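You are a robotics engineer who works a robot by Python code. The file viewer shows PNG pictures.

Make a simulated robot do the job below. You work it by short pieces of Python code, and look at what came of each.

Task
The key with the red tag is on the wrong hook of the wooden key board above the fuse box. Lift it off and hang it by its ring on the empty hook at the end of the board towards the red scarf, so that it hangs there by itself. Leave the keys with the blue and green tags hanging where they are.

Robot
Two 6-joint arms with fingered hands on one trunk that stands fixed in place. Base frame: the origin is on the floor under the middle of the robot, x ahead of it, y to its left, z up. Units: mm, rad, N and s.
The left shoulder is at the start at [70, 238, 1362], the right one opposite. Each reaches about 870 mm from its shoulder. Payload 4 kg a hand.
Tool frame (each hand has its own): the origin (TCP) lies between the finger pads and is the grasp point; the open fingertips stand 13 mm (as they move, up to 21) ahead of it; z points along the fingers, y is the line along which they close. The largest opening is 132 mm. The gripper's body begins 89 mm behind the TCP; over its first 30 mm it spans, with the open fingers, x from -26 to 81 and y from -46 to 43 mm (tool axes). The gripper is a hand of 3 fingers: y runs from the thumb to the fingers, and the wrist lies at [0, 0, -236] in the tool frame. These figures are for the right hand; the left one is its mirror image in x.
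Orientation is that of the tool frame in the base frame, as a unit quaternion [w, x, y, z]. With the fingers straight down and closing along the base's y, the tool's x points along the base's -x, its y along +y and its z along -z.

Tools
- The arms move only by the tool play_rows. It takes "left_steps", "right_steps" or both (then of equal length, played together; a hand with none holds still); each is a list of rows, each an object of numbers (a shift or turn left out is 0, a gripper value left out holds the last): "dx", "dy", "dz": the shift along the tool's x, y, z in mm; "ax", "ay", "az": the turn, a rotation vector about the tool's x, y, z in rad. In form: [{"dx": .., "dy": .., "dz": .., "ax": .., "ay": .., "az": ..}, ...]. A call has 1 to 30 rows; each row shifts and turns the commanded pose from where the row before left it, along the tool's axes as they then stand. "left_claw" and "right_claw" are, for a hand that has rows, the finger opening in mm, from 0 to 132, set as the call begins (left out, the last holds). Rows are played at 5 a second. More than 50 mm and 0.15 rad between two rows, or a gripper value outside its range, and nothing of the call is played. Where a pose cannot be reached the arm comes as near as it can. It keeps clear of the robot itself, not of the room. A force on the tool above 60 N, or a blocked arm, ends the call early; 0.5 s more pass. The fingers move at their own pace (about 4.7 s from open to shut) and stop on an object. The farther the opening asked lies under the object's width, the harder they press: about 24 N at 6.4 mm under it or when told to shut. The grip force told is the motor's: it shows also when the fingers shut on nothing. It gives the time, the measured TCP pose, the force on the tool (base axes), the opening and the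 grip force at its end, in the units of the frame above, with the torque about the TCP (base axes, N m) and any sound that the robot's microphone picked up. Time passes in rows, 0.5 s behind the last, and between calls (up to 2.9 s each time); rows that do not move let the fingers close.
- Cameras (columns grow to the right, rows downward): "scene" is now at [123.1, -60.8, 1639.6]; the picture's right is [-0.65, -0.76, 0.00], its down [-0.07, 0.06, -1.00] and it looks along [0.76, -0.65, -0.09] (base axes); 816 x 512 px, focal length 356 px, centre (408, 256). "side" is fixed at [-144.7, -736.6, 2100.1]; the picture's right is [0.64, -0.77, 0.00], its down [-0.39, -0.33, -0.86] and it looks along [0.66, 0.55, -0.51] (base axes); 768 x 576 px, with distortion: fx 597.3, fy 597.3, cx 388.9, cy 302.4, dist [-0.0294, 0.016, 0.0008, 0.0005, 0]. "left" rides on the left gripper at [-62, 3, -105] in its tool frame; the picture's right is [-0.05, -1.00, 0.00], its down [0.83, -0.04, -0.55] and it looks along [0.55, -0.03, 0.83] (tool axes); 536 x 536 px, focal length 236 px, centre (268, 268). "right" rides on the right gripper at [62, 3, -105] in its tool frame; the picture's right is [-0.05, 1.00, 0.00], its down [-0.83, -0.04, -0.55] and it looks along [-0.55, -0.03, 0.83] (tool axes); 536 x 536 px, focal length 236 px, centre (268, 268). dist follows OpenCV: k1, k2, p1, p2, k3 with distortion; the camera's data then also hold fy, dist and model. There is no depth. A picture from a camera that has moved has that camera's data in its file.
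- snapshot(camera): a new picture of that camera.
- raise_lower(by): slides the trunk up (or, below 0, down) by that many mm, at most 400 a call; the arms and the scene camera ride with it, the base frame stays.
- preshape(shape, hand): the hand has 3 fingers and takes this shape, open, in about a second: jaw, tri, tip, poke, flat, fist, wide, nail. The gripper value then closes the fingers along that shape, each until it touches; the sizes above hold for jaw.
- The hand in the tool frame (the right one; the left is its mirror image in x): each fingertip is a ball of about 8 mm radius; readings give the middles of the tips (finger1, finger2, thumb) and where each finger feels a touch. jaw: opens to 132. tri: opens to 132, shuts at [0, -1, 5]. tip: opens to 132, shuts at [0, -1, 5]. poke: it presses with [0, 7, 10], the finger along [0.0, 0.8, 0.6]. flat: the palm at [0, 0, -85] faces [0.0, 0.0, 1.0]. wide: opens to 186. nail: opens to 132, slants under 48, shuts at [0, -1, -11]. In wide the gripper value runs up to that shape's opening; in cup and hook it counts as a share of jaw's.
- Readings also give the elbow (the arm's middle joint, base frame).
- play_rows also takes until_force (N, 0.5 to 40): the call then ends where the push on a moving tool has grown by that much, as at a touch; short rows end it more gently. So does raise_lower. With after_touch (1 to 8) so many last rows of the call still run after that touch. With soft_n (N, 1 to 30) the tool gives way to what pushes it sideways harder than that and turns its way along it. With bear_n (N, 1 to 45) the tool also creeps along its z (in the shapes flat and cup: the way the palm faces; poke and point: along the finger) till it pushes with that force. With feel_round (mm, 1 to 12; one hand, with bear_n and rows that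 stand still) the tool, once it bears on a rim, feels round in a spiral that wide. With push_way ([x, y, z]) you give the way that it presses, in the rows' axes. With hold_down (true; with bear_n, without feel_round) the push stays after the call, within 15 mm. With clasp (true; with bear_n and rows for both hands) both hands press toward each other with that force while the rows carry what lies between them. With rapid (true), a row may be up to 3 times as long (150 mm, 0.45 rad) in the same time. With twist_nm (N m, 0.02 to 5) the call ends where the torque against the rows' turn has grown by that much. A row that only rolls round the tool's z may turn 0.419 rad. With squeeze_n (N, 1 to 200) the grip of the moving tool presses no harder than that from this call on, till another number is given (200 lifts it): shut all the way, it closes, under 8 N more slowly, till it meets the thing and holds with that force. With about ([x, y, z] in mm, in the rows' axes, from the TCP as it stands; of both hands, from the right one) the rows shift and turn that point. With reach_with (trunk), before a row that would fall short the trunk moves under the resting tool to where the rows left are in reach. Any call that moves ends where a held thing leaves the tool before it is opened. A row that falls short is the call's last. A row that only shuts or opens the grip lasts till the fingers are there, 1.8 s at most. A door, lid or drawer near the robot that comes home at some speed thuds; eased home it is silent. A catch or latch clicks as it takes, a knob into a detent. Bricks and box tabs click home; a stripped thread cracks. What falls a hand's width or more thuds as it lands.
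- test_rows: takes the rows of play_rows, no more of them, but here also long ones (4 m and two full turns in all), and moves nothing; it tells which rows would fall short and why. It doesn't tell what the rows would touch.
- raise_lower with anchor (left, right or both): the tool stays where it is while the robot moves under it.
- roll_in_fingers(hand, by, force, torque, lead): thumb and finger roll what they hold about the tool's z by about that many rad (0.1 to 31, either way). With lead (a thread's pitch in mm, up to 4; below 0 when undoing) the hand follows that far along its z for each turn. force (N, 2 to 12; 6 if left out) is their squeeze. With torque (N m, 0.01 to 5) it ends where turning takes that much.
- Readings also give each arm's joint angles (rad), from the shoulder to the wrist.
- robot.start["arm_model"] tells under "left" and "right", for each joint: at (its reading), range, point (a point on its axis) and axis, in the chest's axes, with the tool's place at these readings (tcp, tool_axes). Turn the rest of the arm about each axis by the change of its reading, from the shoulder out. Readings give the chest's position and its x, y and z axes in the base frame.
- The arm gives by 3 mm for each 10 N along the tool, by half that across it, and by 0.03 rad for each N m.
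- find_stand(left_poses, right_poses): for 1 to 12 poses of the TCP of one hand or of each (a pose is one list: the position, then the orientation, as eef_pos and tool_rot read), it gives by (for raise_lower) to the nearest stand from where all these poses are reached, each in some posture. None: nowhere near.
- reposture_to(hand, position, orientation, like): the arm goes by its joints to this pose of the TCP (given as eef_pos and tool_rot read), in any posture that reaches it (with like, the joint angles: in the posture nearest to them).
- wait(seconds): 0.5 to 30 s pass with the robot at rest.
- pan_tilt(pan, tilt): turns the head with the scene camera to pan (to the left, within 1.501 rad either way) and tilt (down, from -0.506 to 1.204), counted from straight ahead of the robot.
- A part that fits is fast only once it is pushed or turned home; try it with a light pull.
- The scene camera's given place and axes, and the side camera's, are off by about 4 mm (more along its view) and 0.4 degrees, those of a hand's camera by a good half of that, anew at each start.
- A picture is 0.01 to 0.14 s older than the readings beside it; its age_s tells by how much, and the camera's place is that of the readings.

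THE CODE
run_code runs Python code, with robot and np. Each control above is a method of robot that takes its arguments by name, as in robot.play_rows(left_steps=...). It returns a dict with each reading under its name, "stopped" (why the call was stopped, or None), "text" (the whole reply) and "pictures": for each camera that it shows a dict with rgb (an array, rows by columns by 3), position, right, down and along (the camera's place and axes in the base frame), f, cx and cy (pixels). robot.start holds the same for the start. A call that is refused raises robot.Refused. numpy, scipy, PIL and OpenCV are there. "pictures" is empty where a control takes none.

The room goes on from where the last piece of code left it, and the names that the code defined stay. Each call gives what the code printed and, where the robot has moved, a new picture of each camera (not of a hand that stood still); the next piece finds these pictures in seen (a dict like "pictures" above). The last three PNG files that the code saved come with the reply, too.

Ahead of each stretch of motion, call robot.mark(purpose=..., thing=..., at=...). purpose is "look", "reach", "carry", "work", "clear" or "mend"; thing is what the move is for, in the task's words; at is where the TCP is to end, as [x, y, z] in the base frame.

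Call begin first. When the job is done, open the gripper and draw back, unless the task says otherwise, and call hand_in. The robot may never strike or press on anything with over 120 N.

Request:
begin()

```text
The code runs in /workdir/runs/start0.
t: 0.0
left_eef_pos: [323.7, 497.4, 1535.4]
left_tool_rot: [-0.001, 0.0, 1.0, 0.0]
left_contact_force: [0.2, -0.7, 0.3]
left_wrist_torque: [0.0, 0.0, 0.01]
left_gripper_width: 131.8
left_grip_force: 0.1
left_shape: jaw
left_fingertips: [[-11.7, 73.7, 4.3], [12.5, 73.7, 5.1], [-0.7, -75.7, 4.2]]
left_joint angles: [0.183, 2.515, 0.0, 1.269, -0.684, 1.995, -1.763]
left_elbow: [50.3, 425.9, 1625.6]
right_eef_pos: [401.2, -577.1, 1461.5]
right_tool_rot: [0.001, 0.0, 1.0, 0.0]
right_contact_force: [-0.1, -0.4, 1.1]
right_wrist_torque: [0.0, -0.06, -0.01]
right_gripper_width: 131.9
right_grip_force: 0.1
right_shape: jaw
right_fingertips: [[12.2, 73.7, 4.8], [-12.3, 74.0, 6.3], [0.4, -75.3, 4.1]]
right_joint angles: [-0.115, 2.403, 0.0, 1.047, -0.766, 1.841, 1.213]
right_elbow: [125.4, -453.1, 1593.8]
trunk travel left (down, up): [-807.0, 133.0]
chest position: [1.3, -0.6, 1362.3]
chest axes: [[1.0, 0.0, -0.0015], [0.0, 1.0, 0.0002], [0.0015, -0.0002, 1.0]]
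head pan, tilt: [-0.707, 0.087]
at 0 s; pictures: scene, right, left, side
```

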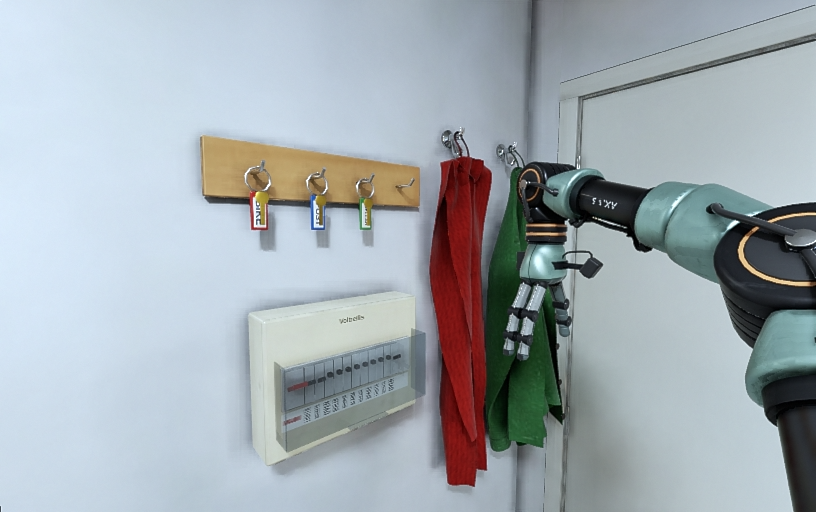

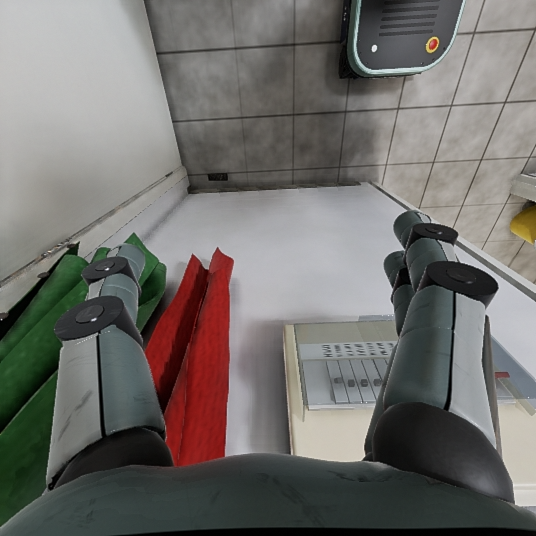

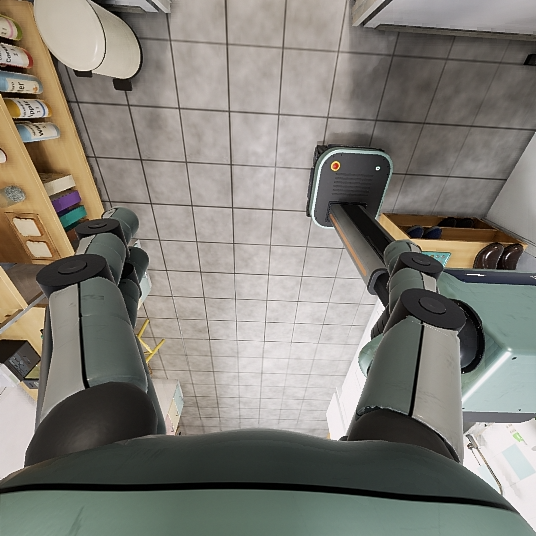

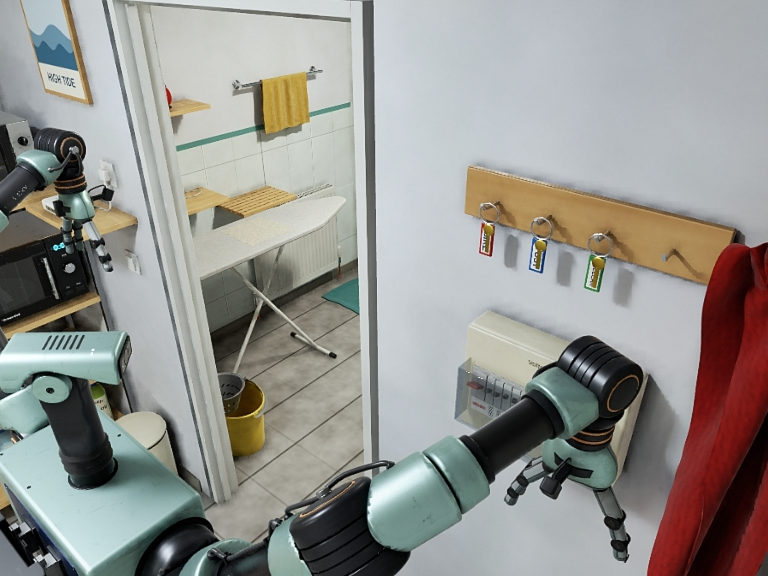

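```python
from PIL import Image
import json
S=robot.start
print(S.keys())
P=S['pictures']
for k,v in P.items():
    print(k,{a:(b if a!='rgb' else b.shape) for a,b in v.items()})
print(S['arm_model'])
def crop(p,box,s,name):
    im=Image.fromarray(p['rgb']).crop(box)
    im=im.resize((im.width*s,im.height*s),Image.LANCZOS); im.save(name)
crop(P['scene'],(190,120,440,260),5,'a.png')
crop(P['side'],(455,155,745,315),4,'b.png')
```

```text
dict_keys(['stopped', 'text', 't', 'left_eef_pos', 'left_tool_rot', 'left_contact_force', 'left_wrist_torque', 'left_gripper_width', 'left_grip_force', 'left_shape', 'left_fingertips', 'left_joint angles', 'left_elbow', 'right_eef_pos', 'right_tool_rot', 'right_contact_force', 'right_wrist_torque', 'right_gripper_width', 'right_grip_force', 'right_shape', 'right_fingertips', 'right_joint angles', 'right_elbow', 'trunk travel left (down, up)', 'chest position', 'chest axes', 'head pan, tilt', 'pictures', 'arm_model'])
scene {'position': array([ 123.1,  -60.8, 1639.6]), 'right': array([-0.6499, -0.76  ,  0.0008]), 'down': array([-0.0675,  0.0566, -0.9961]), 'along': array([ 0.757 , -0.6475, -0.0881]), 'f': 356.3, 'cx': 408.0, 'cy': 256.0, 'age_s': 0.04, 'rgb': (512, 816, 3)}
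right {'position': array([ 339.9, -575.5, 1564.4]), 'right': array([ 5.130e-02,  9.987e-01, -7.000e-04]), 'down': array([ 0.8305, -0.0423,  0.5554]), 'along': array([ 0.5547, -0.0291, -0.8316]), 'f': 236.5, 'cx': 268.0, 'cy': 268.0, 'age_s': 0.031, 'rgb': (536, 536, 3)}
left {'position': array([ 385.6,  498.6, 1640.4]), 'right': array([ 0.0524, -0.9986, -0.0034]), 'down': array([-0.8302, -0.0454,  0.5556]), 'along': array([-0.555 , -0.0263, -0.8315]), 'f': 236.5, 'cx': 268.0, 'cy': 268.0, 'age_s': 0.039, 'rgb': (536, 536, 3)}
side {'position': array([-144.7, -736.6, 2100.1]), 'right': array([ 0.6423, -0.7665,  0.    ]), 'down': array([-0.3907, -0.3274, -0.8604]), 'along': array([ 0.6594,  0.5526, -0.5097]), 'f': 597.3, 'cx': 388.9, 'cy': 302.4, 'fy': 597.3, 'dist': array([-0.0294,  0.016 ,  0.0008,  0.0005,  0.    ]), 'model': 'radial', 'age_s': 0.031, 'rgb': (576, 768, 3)}
{'left': {'at': [0.18396, 2.51589, 0.0, 1.26903, -0.68399, 1.99439, -1.76296], 'range': [[-1.15192, 2.96706], [-0.40143, 2.56563], [0.0, 0.0], [0.03491, 2.51327], [-2.86234, 2.86234], [-2.00713, 2.00713], [-3.00197, 3.00197]], 'point': [[68.0, 168.1, 0.5], [68.0, 237.9, 0.5], [53.6, 294.3, 77.1], [49.5, 425.7, 261.3], [126.7, 460.0, 324.1], [318.5, 497.4, 412.7], [318.6, 497.4, 357.7]], 'axis': [[0.0, -1.0, 0.0002], [0.9829, 0.0, 0.1844], [0.0, 0.0, 0.0], [0.108, 0.8104, -0.5758], [-0.894, -0.1742, -0.4128], [-0.191, 0.9816, -0.0004], [-0.0019, 0.0, 1.0]], 'slides': [False, False, False, False, False, False, False], 'tcp': [319.0, 497.4, 176.3], 'tool_axes': [[-1.0, 0.0, -0.0019], [0.0, 1.0, 0.0], [0.0019, 0.0, -1.0]]}, 'right': {'at': [-0.11572, 2.40279, 0.0, 1.04685, -0.7669, 1.84062, 1.21335], 'range': [[-1.15192, 2.96706], [-0.40143, 2.56563], [0.0, 0.0], [0.03491, 2.51327], [-2.86234, 2.86234], [-2.00713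, 2.00713], [-3.00197, 3.00197]], 'point': [[68.0, -167.6, 0.6], [68.0, -237.4, 0.6], [76.1, -302.2, 71.2], [124.8, -453.2, 232.6], [203.2, -504.7, 280.5], [396.7, -576.9, 338.1], [396.9, -576.9, 283.1]], 'axis': [[0.0, -1.0, 0.0002], [-0.9935, 0.0, 0.1141], [0.0, 0.0, 0.0], [0.0768, 0.7394, 0.6689], [0.9024, -0.3369, 0.2687], [0.3495, 0.9369, 0.0007], [0.0023, -0.0002, -1.0]], 'slides': [False, False, False, False, False, False, False], 'tcp': [397.3, -577.0, 101.8], 'tool_axes': [[-1.0, -0.0004, -0.0023], [-0.0004, 1.0, -0.0002], [0.0023, -0.0002, -1.0]]}}
at 0 s; pictures: a.png, b.png
```

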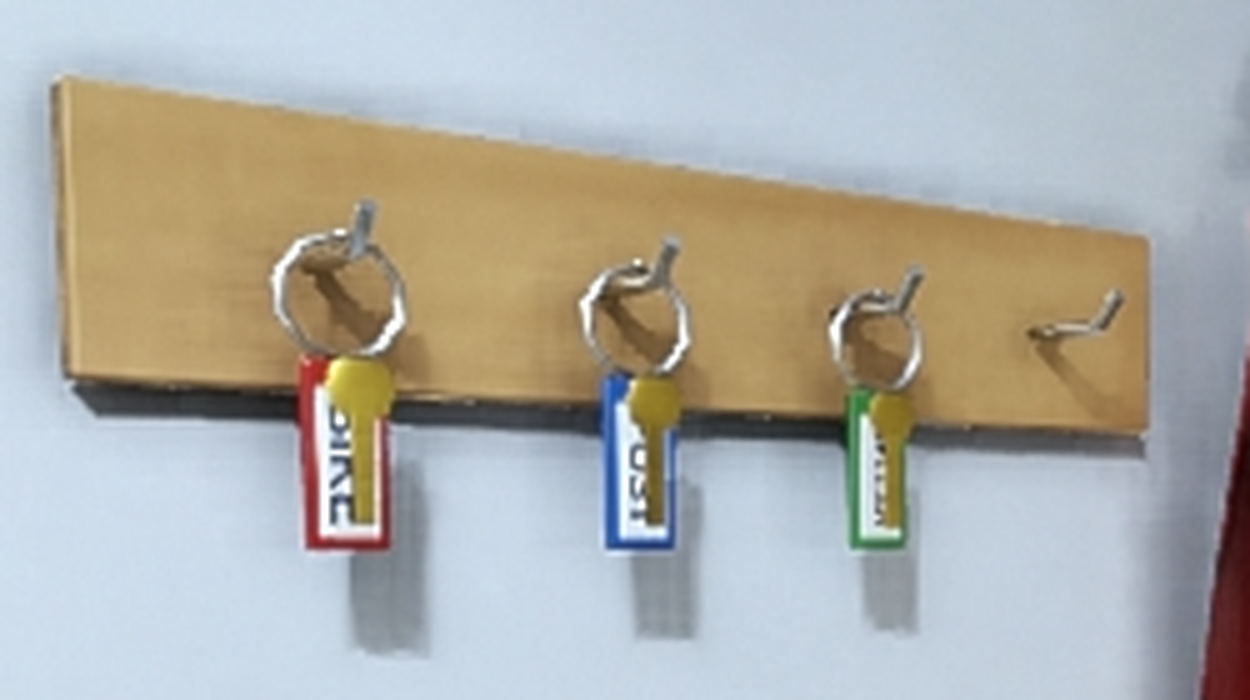

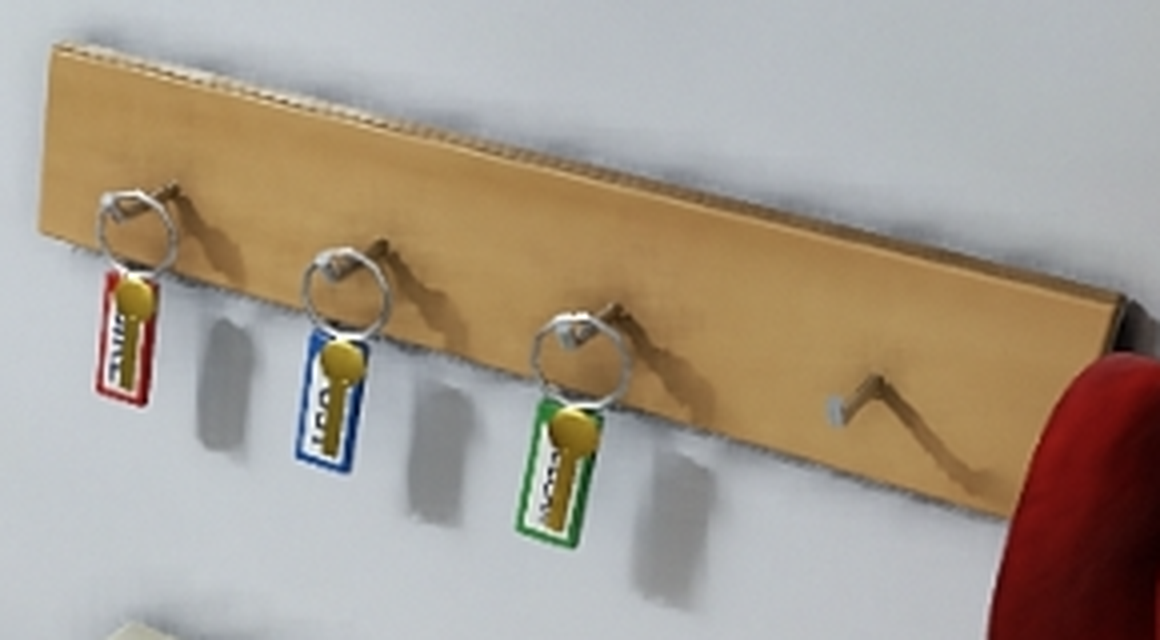

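```python
import cv2
def snap(cam,n=1):
    ps=[robot.snapshot(camera=cam)['pictures'][cam] for i in range(n)]
    p=dict(ps[-1]); p['rgb']=np.mean([q['rgb'] for q in ps],0).round().astype(np.uint8); return p
sc=snap('scene',4); sd=snap('side',4)
from PIL import ImageDraw
def cropg(p,box,s,step=10,pts=None):
    im=Image.fromarray(p['rgb']).crop(box)
    im=im.resize((im.width*s,im.height*s),Image.BICUBIC)
    d=ImageDraw.Draw(im)
    for x in range((box[0]//step+1)*step,box[2],step):
        X=(x-box[0]+.5)*s; d.line([X,0,X,8],fill='black'); d.text((X+2,8),str(x),fill='black')
    for y in range((box[1]//step+1)*step,box[3],step):
        Y=(y-box[1]+.5)*s; d.line([0,Y,8,Y],fill='black'); d.text((10,Y-5),str(y),fill='black')
    if pts is not None:
        for u,v in pts:
            X=(u-box[0]+.5)*s;Y=(v-box[1]+.5)*s
            d.ellipse([X-2,Y-2,X+2,Y+2],fill='magenta')
    return im
def hcat(ims,name):
    W=sum(i.width for i in ims);H=max(i.height for i in ims)
    o=Image.new('RGB',(W,H));x=0
    for i in ims:o.paste(i,(x,0));x+=i.width
    o.save(name)
hcat([cropg(sc,(235,150,285,240),10),cropg(sd,(465,185,515,275),10)],'a.png')
hcat([cropg(sc,(385,160,425,215),14),cropg(sd,(650,230,700,285),14)],'b.png')
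print(sc['position'],sc['along'])
```

```text
[ 123.1  -60.8 1639.6] [ 0.757  -0.6475 -0.0881]
at 0 s; pictures: a.png, b.png
```

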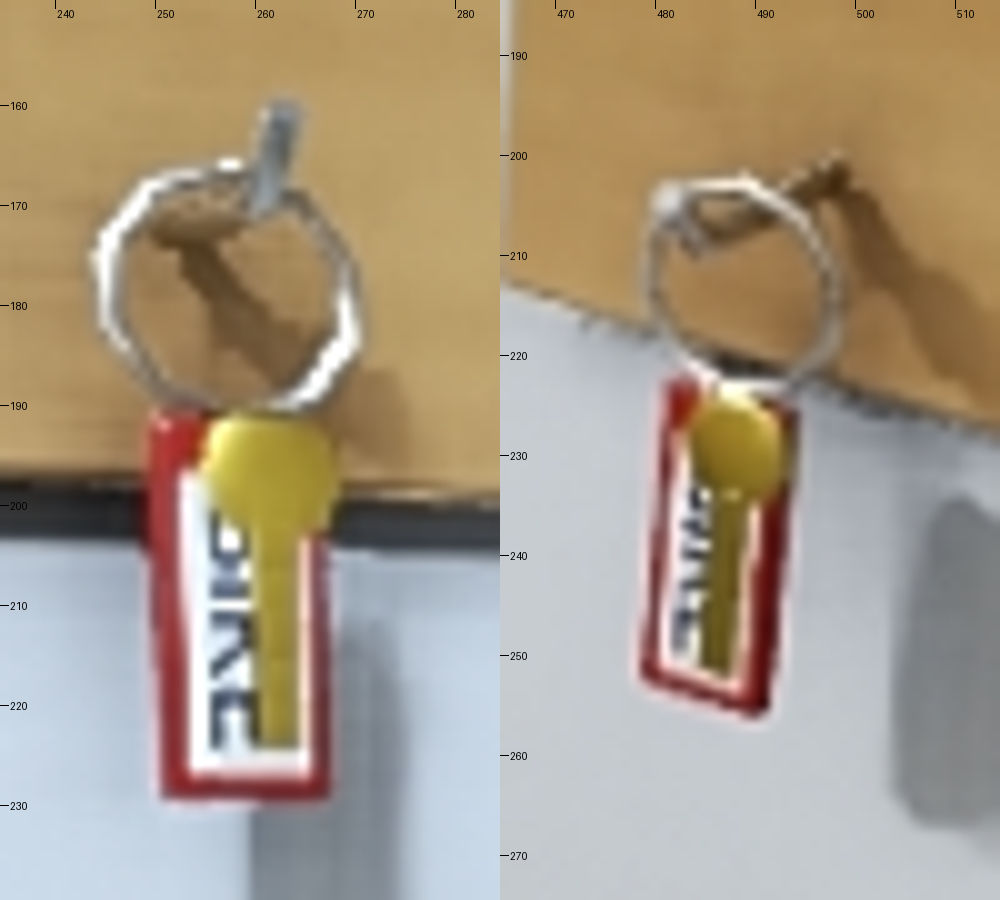

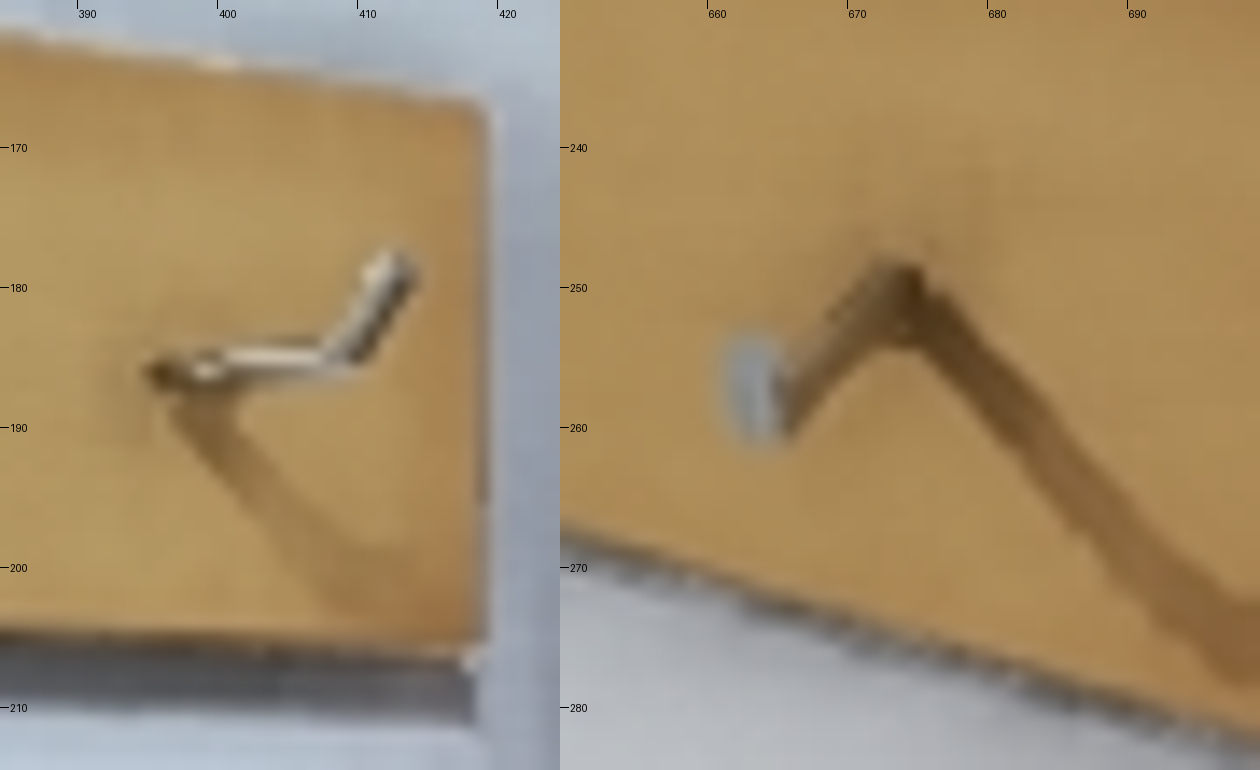

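```python
def ray(p,u,v):
    # u,v pixel-index coords (pixel centre = integer)
    if 'dist' in p:
        K=np.array([[p['f'],0,p['cx']],[0,p['fy'],p['cy']],[0,0,1]])
        x,y=cv2.undistortPoints(np.array([[[u+.5,v+.5]]],float),K,np.array(p['dist']))[0,0]
    else:
        x=(u+.5-p['cx'])/p['f'];y=(v+.5-p['cy'])/p['f']
    d=x*p['right']+y*p['down']+p['along']; return np.array(p['position'],float),d/np.linalg.norm(d)
def proj(p,X):
    d=np.array(X,float)-p['position'];z=d@p['along'];x=d@p['right']/z;y=d@p['down']/z
    if 'dist' in p:
        k1,k2,p1,p2,k3=p['dist'];r2=x*x+y*y;s=1+k1*r2+k2*r2*r2
        x,y=x*s+2*p1*x*y+p2*(r2+2*x*x),y*s+p1*(r2+2*y*y)+2*p2*x*y
    return np.array([p['cx']+p['f']*x-.5,p['cy']+p.get('fy',p['f'])*y-.5])
def tri(*obs):
    A=np.zeros((3,3));b=np.zeros(3);R=[]
    for p,(u,v) in obs:
        o,d=ray(p,u,v);M=np.eye(3)-np.outer(d,d);A+=M;b+=M@o;R.append((o,M))
    X=np.linalg.solve(A,b);return X.round(1),[round(float(np.linalg.norm(M@(X-o))),1) for o,M in R]
F={'red tip':((262.8,160.8),(481.3,204.3)),
'red bend':((260.5,170),(484,208.5)),
'red base':((251,172.5),(498,202)),
'ring c':((257,178.5),(488.8,213)),
'tag bl':((250.7,229.4),(478.3,252.6)),
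'tag br':((267.5,229.3),(490,256.3)),
'key head':((261.5,196.8),(488,229.3)),
'key end':((262.3,224),(485.8,251.7)),
'e tip':((412.6,178.5),(663.3,255)),
'e bend':((409,185),(664,260)),
'e base':((396,186.2),(674,249.5)),
'board tl':((203,135.2),(468,166.2)),
'board bl':((204,194.5),(464.5,212.5)),
'board tr':((419,167),(734.5,230)),
'blue tip':((323.8,168.5),(535.8,220)),
'green tip':((372.5,174.2),(596,236.3)),
}
for k,(a,b) in F.items(): print(k,*tri((sc,a),(sd,b)))
```

```text
red tip [ 677.2 -250.1 1732.8] [1.0, 1.0]
red bend [ 688.5 -249.7 1721.1] [0.4, 0.4]
red base [ 732.8 -250.  1721. ] [1.6, 1.6]
ring c [ 704.8 -249.9 1709. ] [1.4, 1.4]
tag bl [ 702.8 -237.  1629.9] [1.4, 1.4]
tag br [ 702.  -262.2 1630.2] [0.9, 0.9]
key head [ 700.1 -254.1 1680.9] [1.1, 1.1]
key end [ 699.7 -253.9 1638.2] [1.4, 1.4]
e tip [ 678.7 -549.8 1732.1] [0.3, 0.3]
e bend [ 690.  -549.8 1719.9] [0.2, 0.2]
e base [ 733.2 -550.  1720.8] [0.3, 0.3]
board tl [ 733.9 -183.3 1770.2] [0.8, 0.8]
board bl [ 735.3 -181.5 1682.4] [1.4, 1.4]
board tr [ 736.  -619.  1769.8] [0.6, 0.6]
blue tip [ 678.4 -350.9 1731.6] [1.1, 1.1]
green tip [ 679.1 -450.6 1731.7] [0.5, 0.5]
at 0 s; pictures: none, as the robot has not moved
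```

```python
from scipy.spatial.transform import Rotation as Rot, Slerp
from scipy.optimize import least_squares
AM=S['arm_model']['right']
chest=np.array(S['chest position']);CA=np.array(S['chest axes']).T
def fk(q,full=False):
    R=np.eye(3);t=np.zeros(3);pts=[]
    for i in range(7):
        p=np.array(AM['point'][i]);a=np.array(AM['axis'][i])
        pts.append(chest+CA@(R@p+t))
        if np.linalg.norm(a)==0: continue
        Ri=Rot.from_rotvec(a/np.linalg.norm(a)*(q[i]-AM['at'][i])).as_matrix()
        t=t+R@(p-Ri@p);R=R@Ri
    X=chest+CA@(R@np.array(AM['tcp'])+t);Rt=CA@R@np.array(AM['tool_axes']).T
    return (X,Rt,np.array(pts)) if full else (X,Rt)
def ik(X,R,q0):
    idx=[0,1,3,4,5,6]
    def f(x):
        q=np.zeros(7);q[idx]=x;a,b=fk(q)
        return np.r_[(a-X)/200,Rot.from_matrix(b@R.T).as_rotvec()]
    r=least_squares(f,np.array(q0)[idx]);q=np.zeros(7);q[idx]=r.x;return q,r.cost
def q2R(q): return Rot.from_quat([q[1],q[2],q[3],q[0]]).as_matrix()
def R2q(R):
    q=Rot.from_matrix(R).as_quat();return [float(q[3]),float(q[0]),float(q[1]),float(q[2])]
q0=S['right_joint angles']
print(fk(q0,True))
Rup=np.array([[0,0,1],[0,-1,0],[1,0,0]],float).T
Rdn=np.array([[0,0,-1],[0,1,0],[1,0,0]],float).T
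np.set_printoptions(precision=3,suppress=True,linewidth=150)
rng=np.array(AM['range'])
for nm,R in (('up',Rup),('dn',Rdn)):
    for X in ([600,-250,1660],[700,-250,1660],[660,-400,1680],[700,-550,1660],[600,-550,1660]):
        sols=[]
        for k in range(25):
            qi=q0 if k==0 else np.random.uniform(rng[:,0],rng[:,1])
            q,c=ik(np.array(X),R,qi);q=(q+np.pi)%(2*np.pi)-np.pi
            if c<1e-8 and np.all(q>=rng[:,0]-1e-6) and np.all(q<=rng[:,1]+1e-6) and not any(np.allclose(q,s,atol=.02) for s in sols): sols.append(q)
        for s in sols: print(nm,X,s,fk(s,True)[2][3].round())
# fuse box
for k,(a,b) in {'fb top front left':((264,321),(468,324)),'fb top back left':((249,313),(489,310))}.items(): print(k,*tri((sc,a),(sd,b)))
hcat([cropg(sc,(490,230,620,370),6,20),cropg(sd,(490,420,650,570),5,20)],'a.png')
```

```text
(array([ 398.67374273, -577.33908129, 1463.66505367]), array([[-1.00000231e+00, -1.11617028e-03,  1.35609273e-03],
       [-1.11439617e-03,  9.99999218e-01,  7.48633423e-04],
       [-1.35700687e-03,  7.48039348e-04, -1.00000261e+00]]), array([[  69.3009    , -168.20012   , 1362.76448   ],
       [  69.30091005, -238.00012   , 1362.75051999],
       [  77.457557  , -302.79931802, 1433.34481929],
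       [ 126.28715282, -453.79676146, 1594.70826922],
       [ 204.7363001 , -505.28715561, 1642.53830388],
       [ 398.29674637, -577.46325817, 1699.96577378],
       [ 398.44482749, -577.41105639, 1644.96557129]]))
up [600, -250, 1660] [ 1.42   0.049  0.     1.9    0.049 -1.75   1.587] [ 390. -254. 1344.]
up [700, -250, 1660] [ 1.443  0.034  0.     1.561  0.034 -1.433  1.57 ] [ 391. -249. 1352.]
up [660, -400, 1680] [ 1.494  0.458  0.     1.519 -2.681  1.448 -1.594] [ 358. -380. 1371.]
up [660, -400, 1680] [ 1.495  0.457  0.     1.519  0.46  -1.448  1.548] [ 358. -380. 1371.]
up [700, -550, 1660] [-0.315  2.485  0.     1.02  -2.562 -0.352  0.388] [ 176. -434. 1595.]
up [700, -550, 1660] [ 1.607  0.657  0.     1.02   0.722 -1.177  1.218] [ 322. -434. 1402.]
up [700, -550, 1660] [ 1.606  0.657  0.     1.021 -2.419  1.177 -1.924] [ 322. -434. 1402.]
up [700, -550, 1660] [-0.314  2.485  0.     1.021  0.58   0.352 -2.755] [ 176. -434. 1595.]
up [600, -550, 1660] [ 0.156  2.242  0.     1.417 -0.458  0.279 -2.022] [  68. -489. 1564.]
up [600, -550, 1660] [ 0.156  2.242  0.     1.417  2.685 -0.279  1.119] [  68. -489. 1564.]
up [600, -550, 1660] [ 1.424  0.9    0.     1.417 -2.218  1.33  -1.695] [ 271. -489. 1363.]
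up [600, -550, 1660] [ 1.425  0.899  0.     1.417  0.923 -1.33   1.447] [ 271. -489. 1363.]
dn [600, -250, 1660] [ 1.421  0.048  0.     1.9    0.048 -1.75  -1.555] [ 390. -253. 1344.]
dn [700, -250, 1660] [ 1.443  0.034  0.     1.561  0.034 -1.433 -1.571] [ 391. -249. 1352.]
dn [660, -400, 1680] [ 1.494  0.458  0.     1.519 -2.682  1.448  1.548] [ 358. -380. 1371.]
dn [660, -400, 1680] [ 1.495  0.457  0.     1.519  0.459 -1.448 -1.594] [ 358. -379. 1371.]
dn [700, -550, 1660] [-0.314  2.485  0.     1.021  0.58   0.352  0.387] [ 176. -434. 1595.]
dn [700, -550, 1660] [ 1.606  0.657  0.     1.021  0.722 -1.177 -1.924] [ 322. -434. 1402.]
dn [700, -550, 1660] [-0.314  2.485  0.     1.02  -2.562 -0.352 -2.754] [ 176. -434. 1595.]
dn [700, -550, 1660] [ 1.606  0.657  0.     1.021 -2.419  1.177  1.218] [ 322. -434. 1402.]
dn [600, -550, 1660] [ 0.156  2.242  0.     1.417 -0.458  0.279  1.12 ] [  68. -489. 1564.]
dn [600, -550, 1660] [ 1.425  0.899  0.     1.417  0.923 -1.33  -1.695] [ 271. -489. 1363.]
dn [600, -550, 1660] [ 0.156  2.243  0.     1.417  2.684 -0.279 -2.022] [  68. -489. 1564.]
dn [600, -550, 1660] [ 1.424  0.9    0.     1.417 -2.218  1.33   1.447] [ 271. -489. 1363.]
fb top front left [ 677.9 -243.1 1490.1] [0.2, 0.2]
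fb top back left [ 752.  -243.6 1487.6] [0.7, 0.7]
at 0 s; pictures: a.png
```

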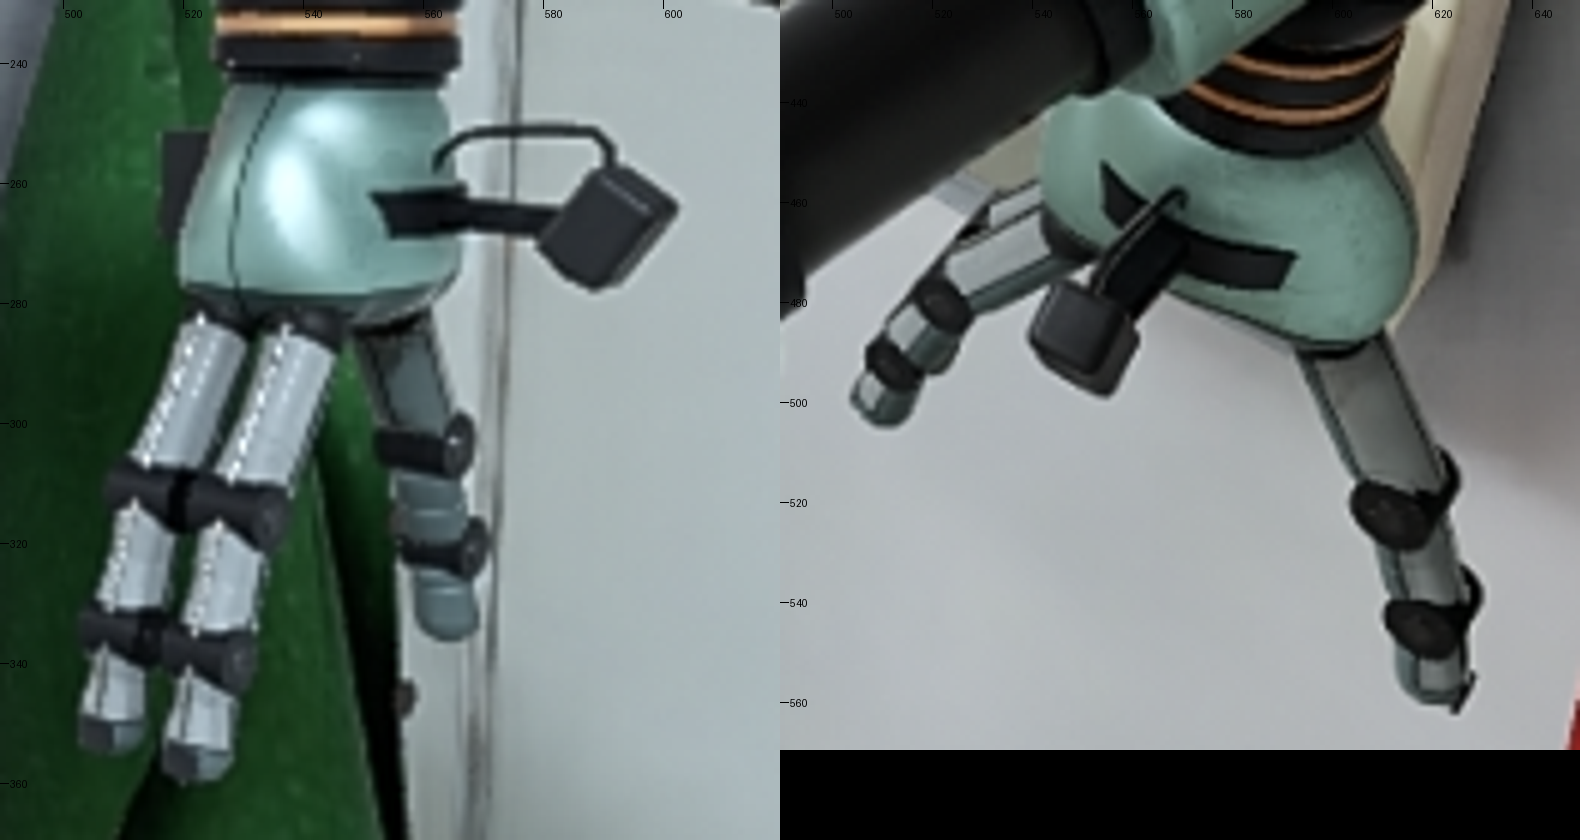

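```python
Xpre=np.array([590,-250,1655.])
qg,c=ik(Xpre,Rup,[1.42,0.049,0,1.9,0.049,-1.75,1.587]);print(qg,c)
for s in np.linspace(0,1,16):
    q=np.array(q0)*(1-s)+qg*s;X,R,p=fk(q,True)
    a=np.array(S['right_eef_pos']);d=(Xpre-a);t=np.clip((X-a)@d/(d@d),0,1)
    print(round(s,2),X.round(),R[:,2].round(2),'wrist',p[5].round(),'elb',p[3].round(),round(np.linalg.norm(X-a-t*d)))
print(robot.find_stand(right_poses=[list(Xpre)+R2q(Rup),[700,-250,1652]+R2q(Rup),[640,-550,1680]+R2q(Rup),[700,-550,1652]+R2q(Rup)]))
# door wall from the right hand camera: floor line
pr=P['right']
for uv in ((187,178),(150,20),(200,193),(360,185)):
    o,d=ray(pr,*uv);print((o-d*o[2]/d[2]).round())
```

```text
[ 1.408  0.052  0.     1.944  0.052 -1.78   1.59 ] 7.966683086159345e-29
0.0 [ 399. -577. 1464.] [ 0.  0. -1.] wrist [ 398. -577. 1700.] elb [ 126. -454. 1595.] 3
0.07 [ 443. -588. 1441.] [ 0.3   0.13 -0.94] wrist [ 372. -619. 1664.] elb [ 102. -488. 1563.] 48
0.13 [ 490. -589. 1438.] [ 0.57  0.25 -0.78] wrist [ 356. -648. 1623.] elb [  85. -516. 1524.] 91
0.2 [ 534. -585. 1455.] [ 0.78  0.33 -0.53] wrist [ 350. -664. 1581.] elb [  77. -538. 1480.] 123
0.27 [ 568. -582. 1486.] [ 0.9   0.36 -0.23] wrist [ 354. -667. 1541.] elb [  79. -552. 1434.] 148
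0.33 [ 591. -583. 1525.] [0.95 0.31 0.07] wrist [ 367. -658. 1508.] elb [  91. -558. 1389.] 168
0.4 [ 603. -589. 1563.] [0.92 0.21 0.33] wrist [ 386. -638. 1484.] elb [ 112. -557. 1346.] 187
0.47 [ 609. -597. 1594.] [0.85 0.05 0.52] wrist [ 408. -608. 1471.] elb [ 141. -547. 1310.] 205
0.53 [ 612. -602. 1614.] [ 0.78 -0.13  0.62] wrist [ 429. -571. 1469.] elb [ 177. -530. 1281.] 218
0.6 [ 618. -598. 1624.] [ 0.73 -0.3   0.62] wrist [ 446. -528. 1478.] elb [ 216. -506. 1262.] 224
0.67 [ 627. -581. 1627.] [ 0.72 -0.42  0.55] wrist [ 457. -481. 1498.] elb [ 256. -476. 1253.] 220
0.73 [ 638. -545. 1628.] [ 0.76 -0.48  0.43] wrist [ 458. -431. 1525.] elb [ 296. -439. 1254.] 206
0.8 [ 646. -491. 1630.] [ 0.83 -0.46  0.31] wrist [ 449. -382. 1558.] elb [ 331. -398. 1264.] 179
0.87 [ 644. -419. 1637.] [ 0.91 -0.36  0.19] wrist [ 428. -335. 1592.] elb [ 360. -352. 1284.] 137
0.93 [ 627. -337. 1646.] [ 0.98 -0.2   0.09] wrist [ 396. -290. 1626.] elb [ 380. -304. 1310.] 77
1.0 [ 590. -250. 1655.] [1. 0. 0.] wrist [ 354. -250. 1655.] elb [ 390. -255. 1340.] 0
{'stopped': None, 'text': 'by: 100.0', 'by': 100.0, 'pictures': {}}
[  675. -1106.     0.]
[  -37. -1108.     0.]
[  773. -1043.     0.]
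[775.  -2.   0.]
at 0 s; pictures: scene, side
```

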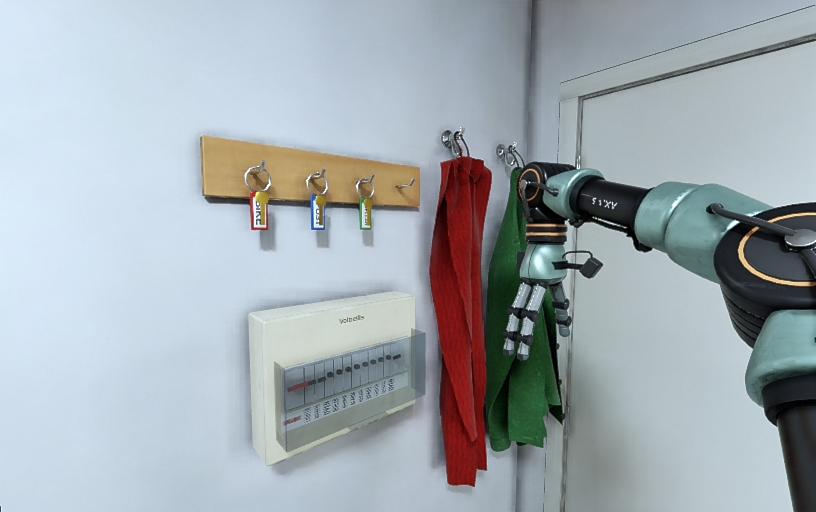

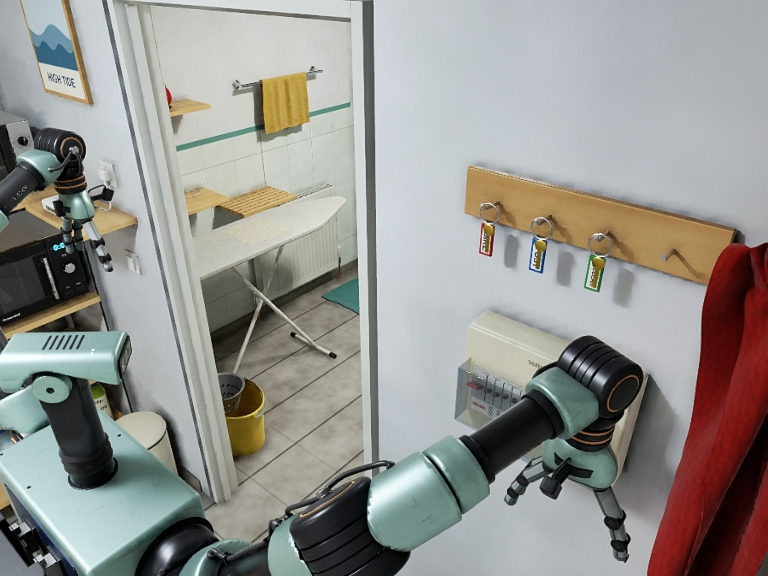

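```python
for X in ([520,-300,1655],[540,-250,1655],[590,-250,1655],[640,-250,1680],[700,-250,1652],[700,-250,1680],[640,-550,1680],[700,-550,1652],[700,-550,1680],[580,-550,1650]):
    print(X,robot.find_stand(right_poses=[list(X)+R2q(Rup)])['by'])
def rows_between(Xa,Ra,poses):
    rows=[]
    for Xb,Rb in poses:
        d=Ra.T@(np.array(Xb)-Xa);a=Rot.from_matrix(Ra.T@Rb).as_rotvec()
        rows.append(dict(zip(('dx','dy','dz','ax','ay','az'),map(float,np.r_[d,a]))));Xa,Ra=np.array(Xb,float),Rb
    return rows
X0=np.array(S['right_eef_pos']);R0=q2R(S['right_tool_rot'])
sl=Slerp([0,1],Rot.from_matrix([R0,Rup]))
ps=[(X0+(Xpre-X0)*s,sl(s).as_matrix()) for s in np.linspace(0,1,25)[1:]]
print(robot.test_rows(right_steps=rows_between(X0,R0,ps))['text'])
tips=np.array([[12,82,13],[-12,82,13],[0,-84,13],[81,0,-105]])
for up in (0,100):
  for Xe in ([540,-250,1655],[520,-300,1655],[500,-350,1640],[480,-400,1620],[520,-250,1640]):
    Xe=np.array(Xe,float)-[0,0,up]
    qg,c=ik(Xe,Rup,[1.42,0.049,0,1.9,0.049,-1.75,1.587]);mx=[];dev=[]
    for s in np.linspace(0,1,41):
        q=np.array(q0)*(1-s)+qg*s;X,R=fk(q);T=X+tips@R.T;mx.append(T[T[:,0].argmax()]+[0,0,up])
        d=Xe-X0;t=np.clip((X-X0)@d/(d@d),0,1);dev.append(np.linalg.norm(X-X0-t*d))
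    mx=np.array(mx);print(up,Xe+[0,0,up],qg,mx[mx[:,0].argmax()].round(),round(max(dev)))
hcat([cropg(sc,(420,110,540,260),5,20),cropg(pr,(130,220,300,480),3,20)],'a.png')
```

```text
[520, -300, 1655] 0.0
[540, -250, 1655] 0.0
[590, -250, 1655] 0.0
[640, -250, 1680] 0.0
[700, -250, 1652] 0.0
[700, -250, 1680] 0.0
[640, -550, 1680] 100.0
[700, -550, 1652] 100.0
[700, -550, 1680] 100.0
[580, -550, 1650] 0.0
right hand would fall short: row 3, 4, 5, 6, 7, 8, 9, 10, 11, 12, 13, 14, 15, 16, 17 (row 3: joint 2 at its end (1 is at the shoulder); short by 5.0 mm and 0.035 rad; another posture of the arm reaches the last pose; with reach_with the robot looks for a place from which the rows are in reach)
right fingertips at the last pose, as now bent (base frame): [[594.0, -324.0, 1667.0], [594.0, -324.0, 1643.0], [593.0, -175.0, 1655.0]]
0 [ 540. -250. 1655.] [ 1.439  0.062  0.     2.075  0.066 -1.942  1.603] [ 674. -493. 1617.] 226
0 [ 520. -300. 1655.] [ 1.444  0.339  0.     2.103  0.362 -1.945  1.753] [ 638. -511. 1646.] 227
0 [ 500. -350. 1640.] [ 1.365  0.697  0.     2.145  0.703 -1.809  1.938] [ 608. -574. 1601.] 218
0 [ 480. -400. 1620.] [ 1.118  1.304  0.     2.168  1.099 -1.34   2.162] [ 584. -503. 1602.] 175
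0 [ 520. -250. 1640.] [ 1.412  0.072  0.     2.167  0.078 -2.006  1.615] [ 663. -516. 1611.] 222
100 [ 540. -250. 1655.] [ 1.102  0.098  0.     2.34   0.091 -1.868  1.642] [ 681. -499. 1620.] 191
100 [ 520. -300. 1655.] [ 1.075  0.569  0.     2.371  0.505 -1.772  1.976] [ 645. -497. 1650.] 186
100 [ 500. -350. 1640.] [ 0.743  1.571  0.     2.398  0.897 -1.059  2.584] [ 590. -400. 1625.] 128
100 [ 480. -400. 1620.] [ 0.794  1.571  0.     2.359  0.976 -1.202  2.519] [ 595. -421. 1654.] 166
100 [ 520. -250. 1640.] [ 1.063  0.118  0.     2.427  0.11  -1.915  1.666] [ 676. -496. 1602.] 190
at 0 s; pictures: scene, side, a.png
```

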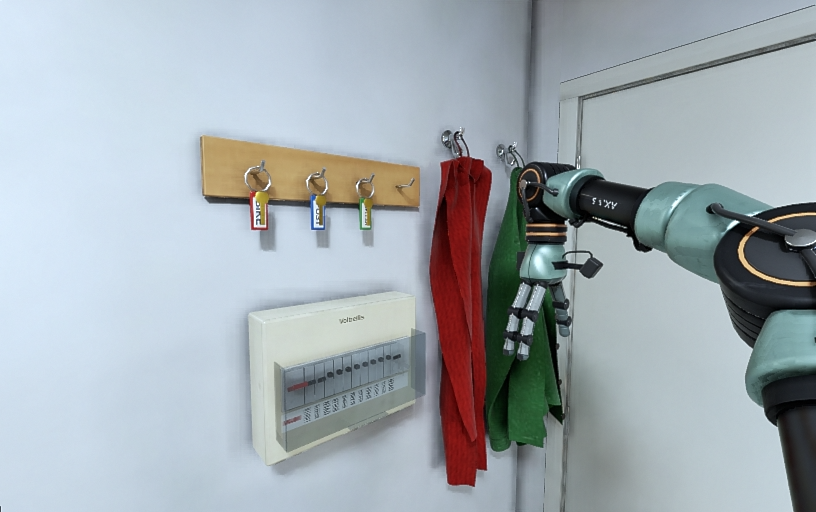

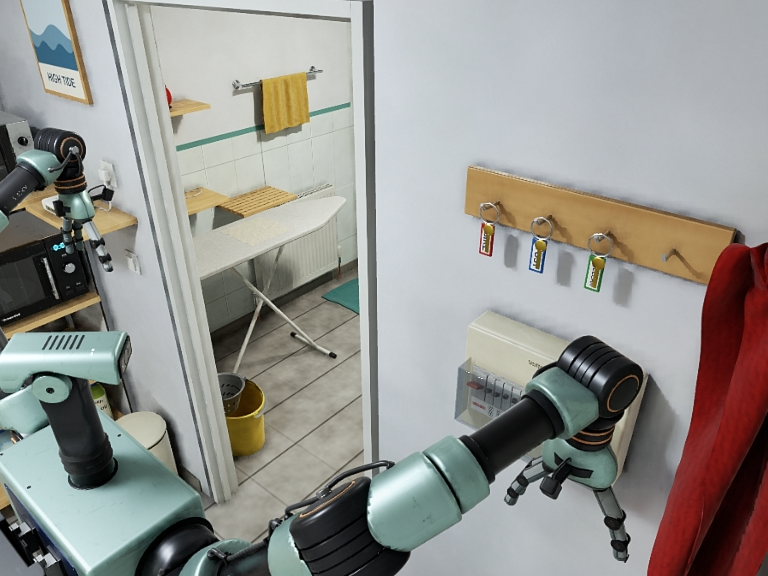

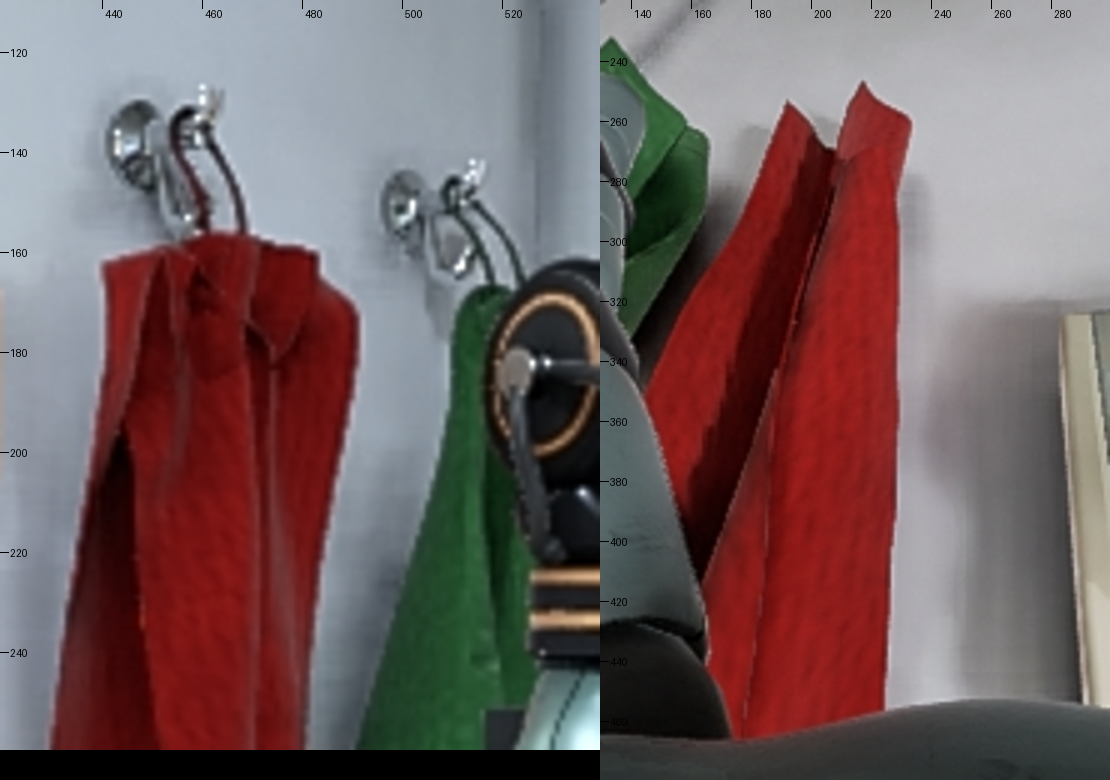

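```python
X1=[520,-300,1655]
robot.mark(purpose='reach',thing='key with the red tag',at=X1)
r=robot.raise_lower(by=100)
print(r['stopped'],r['right_eef_pos'],r['right_joint angles'],r['chest position'])
r=robot.reposture_to(hand='right',position=X1,orientation=R2q(Rup),like=[1.075,0.569,0,2.371,0.505,-1.772,1.976])
print(r['text'])
```

```text
None [401.8, -576.6, 1561.1] [-0.115, 2.402, 0.0, 1.051, -0.768, 1.84, 1.215] [1.6, 0.4, 1461.6]
t: 6.6
left_eef_pos: [324.5, 496.9, 1636.0]
left_tool_rot: [-0.001, 0.0, 1.0, 0.0]
left_contact_force: [0.9, 0.2, 0.0]
left_wrist_torque: [0.02, 0.01, 0.0]
left_gripper_width: 131.8
left_grip_force: 0.0
left_shape: jaw
left_fingertips: [[-11.7, 73.7, 4.3], [12.5, 73.7, 5.1], [-0.7, -75.7, 4.2]]
left_joint angles: [0.182, 2.515, 0.0, 1.269, -0.684, 1.993, -1.763]
left_elbow: [53.2, 427.1, 1721.7]
right_eef_pos: [519.9, -300.9, 1654.5]
right_tool_rot: [0.0, 0.708, -0.001, 0.707]
right_contact_force: [0.7, -0.9, 0.7]
right_wrist_torque: [-0.02, -0.02, 0.02]
right_gripper_width: 132.0
right_grip_force: 0.2
right_shape: jaw
right_fingertips: [[12.2, 73.7, 4.8], [-12.3, 74.0, 6.3], [0.4, -75.3, 4.1]]
right_joint angles: [0.405, 2.553, 0.0, 2.375, -2.676, 0.508, 0.607]
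right_elbow: [-6.8, -417.1, 1719.6]
trunk travel left (down, up): [-907.0, 33.0]
chest position: [1.6, 1.2, 1461.2]
chest axes: [[1.0, 0.0, -0.001], [0.0, 1.0, -0.0002], [0.001, 0.0002, 1.0]]
head pan, tilt: [-0.707, 0.087]
at 7 s; pictures: scene, right, left, side
```

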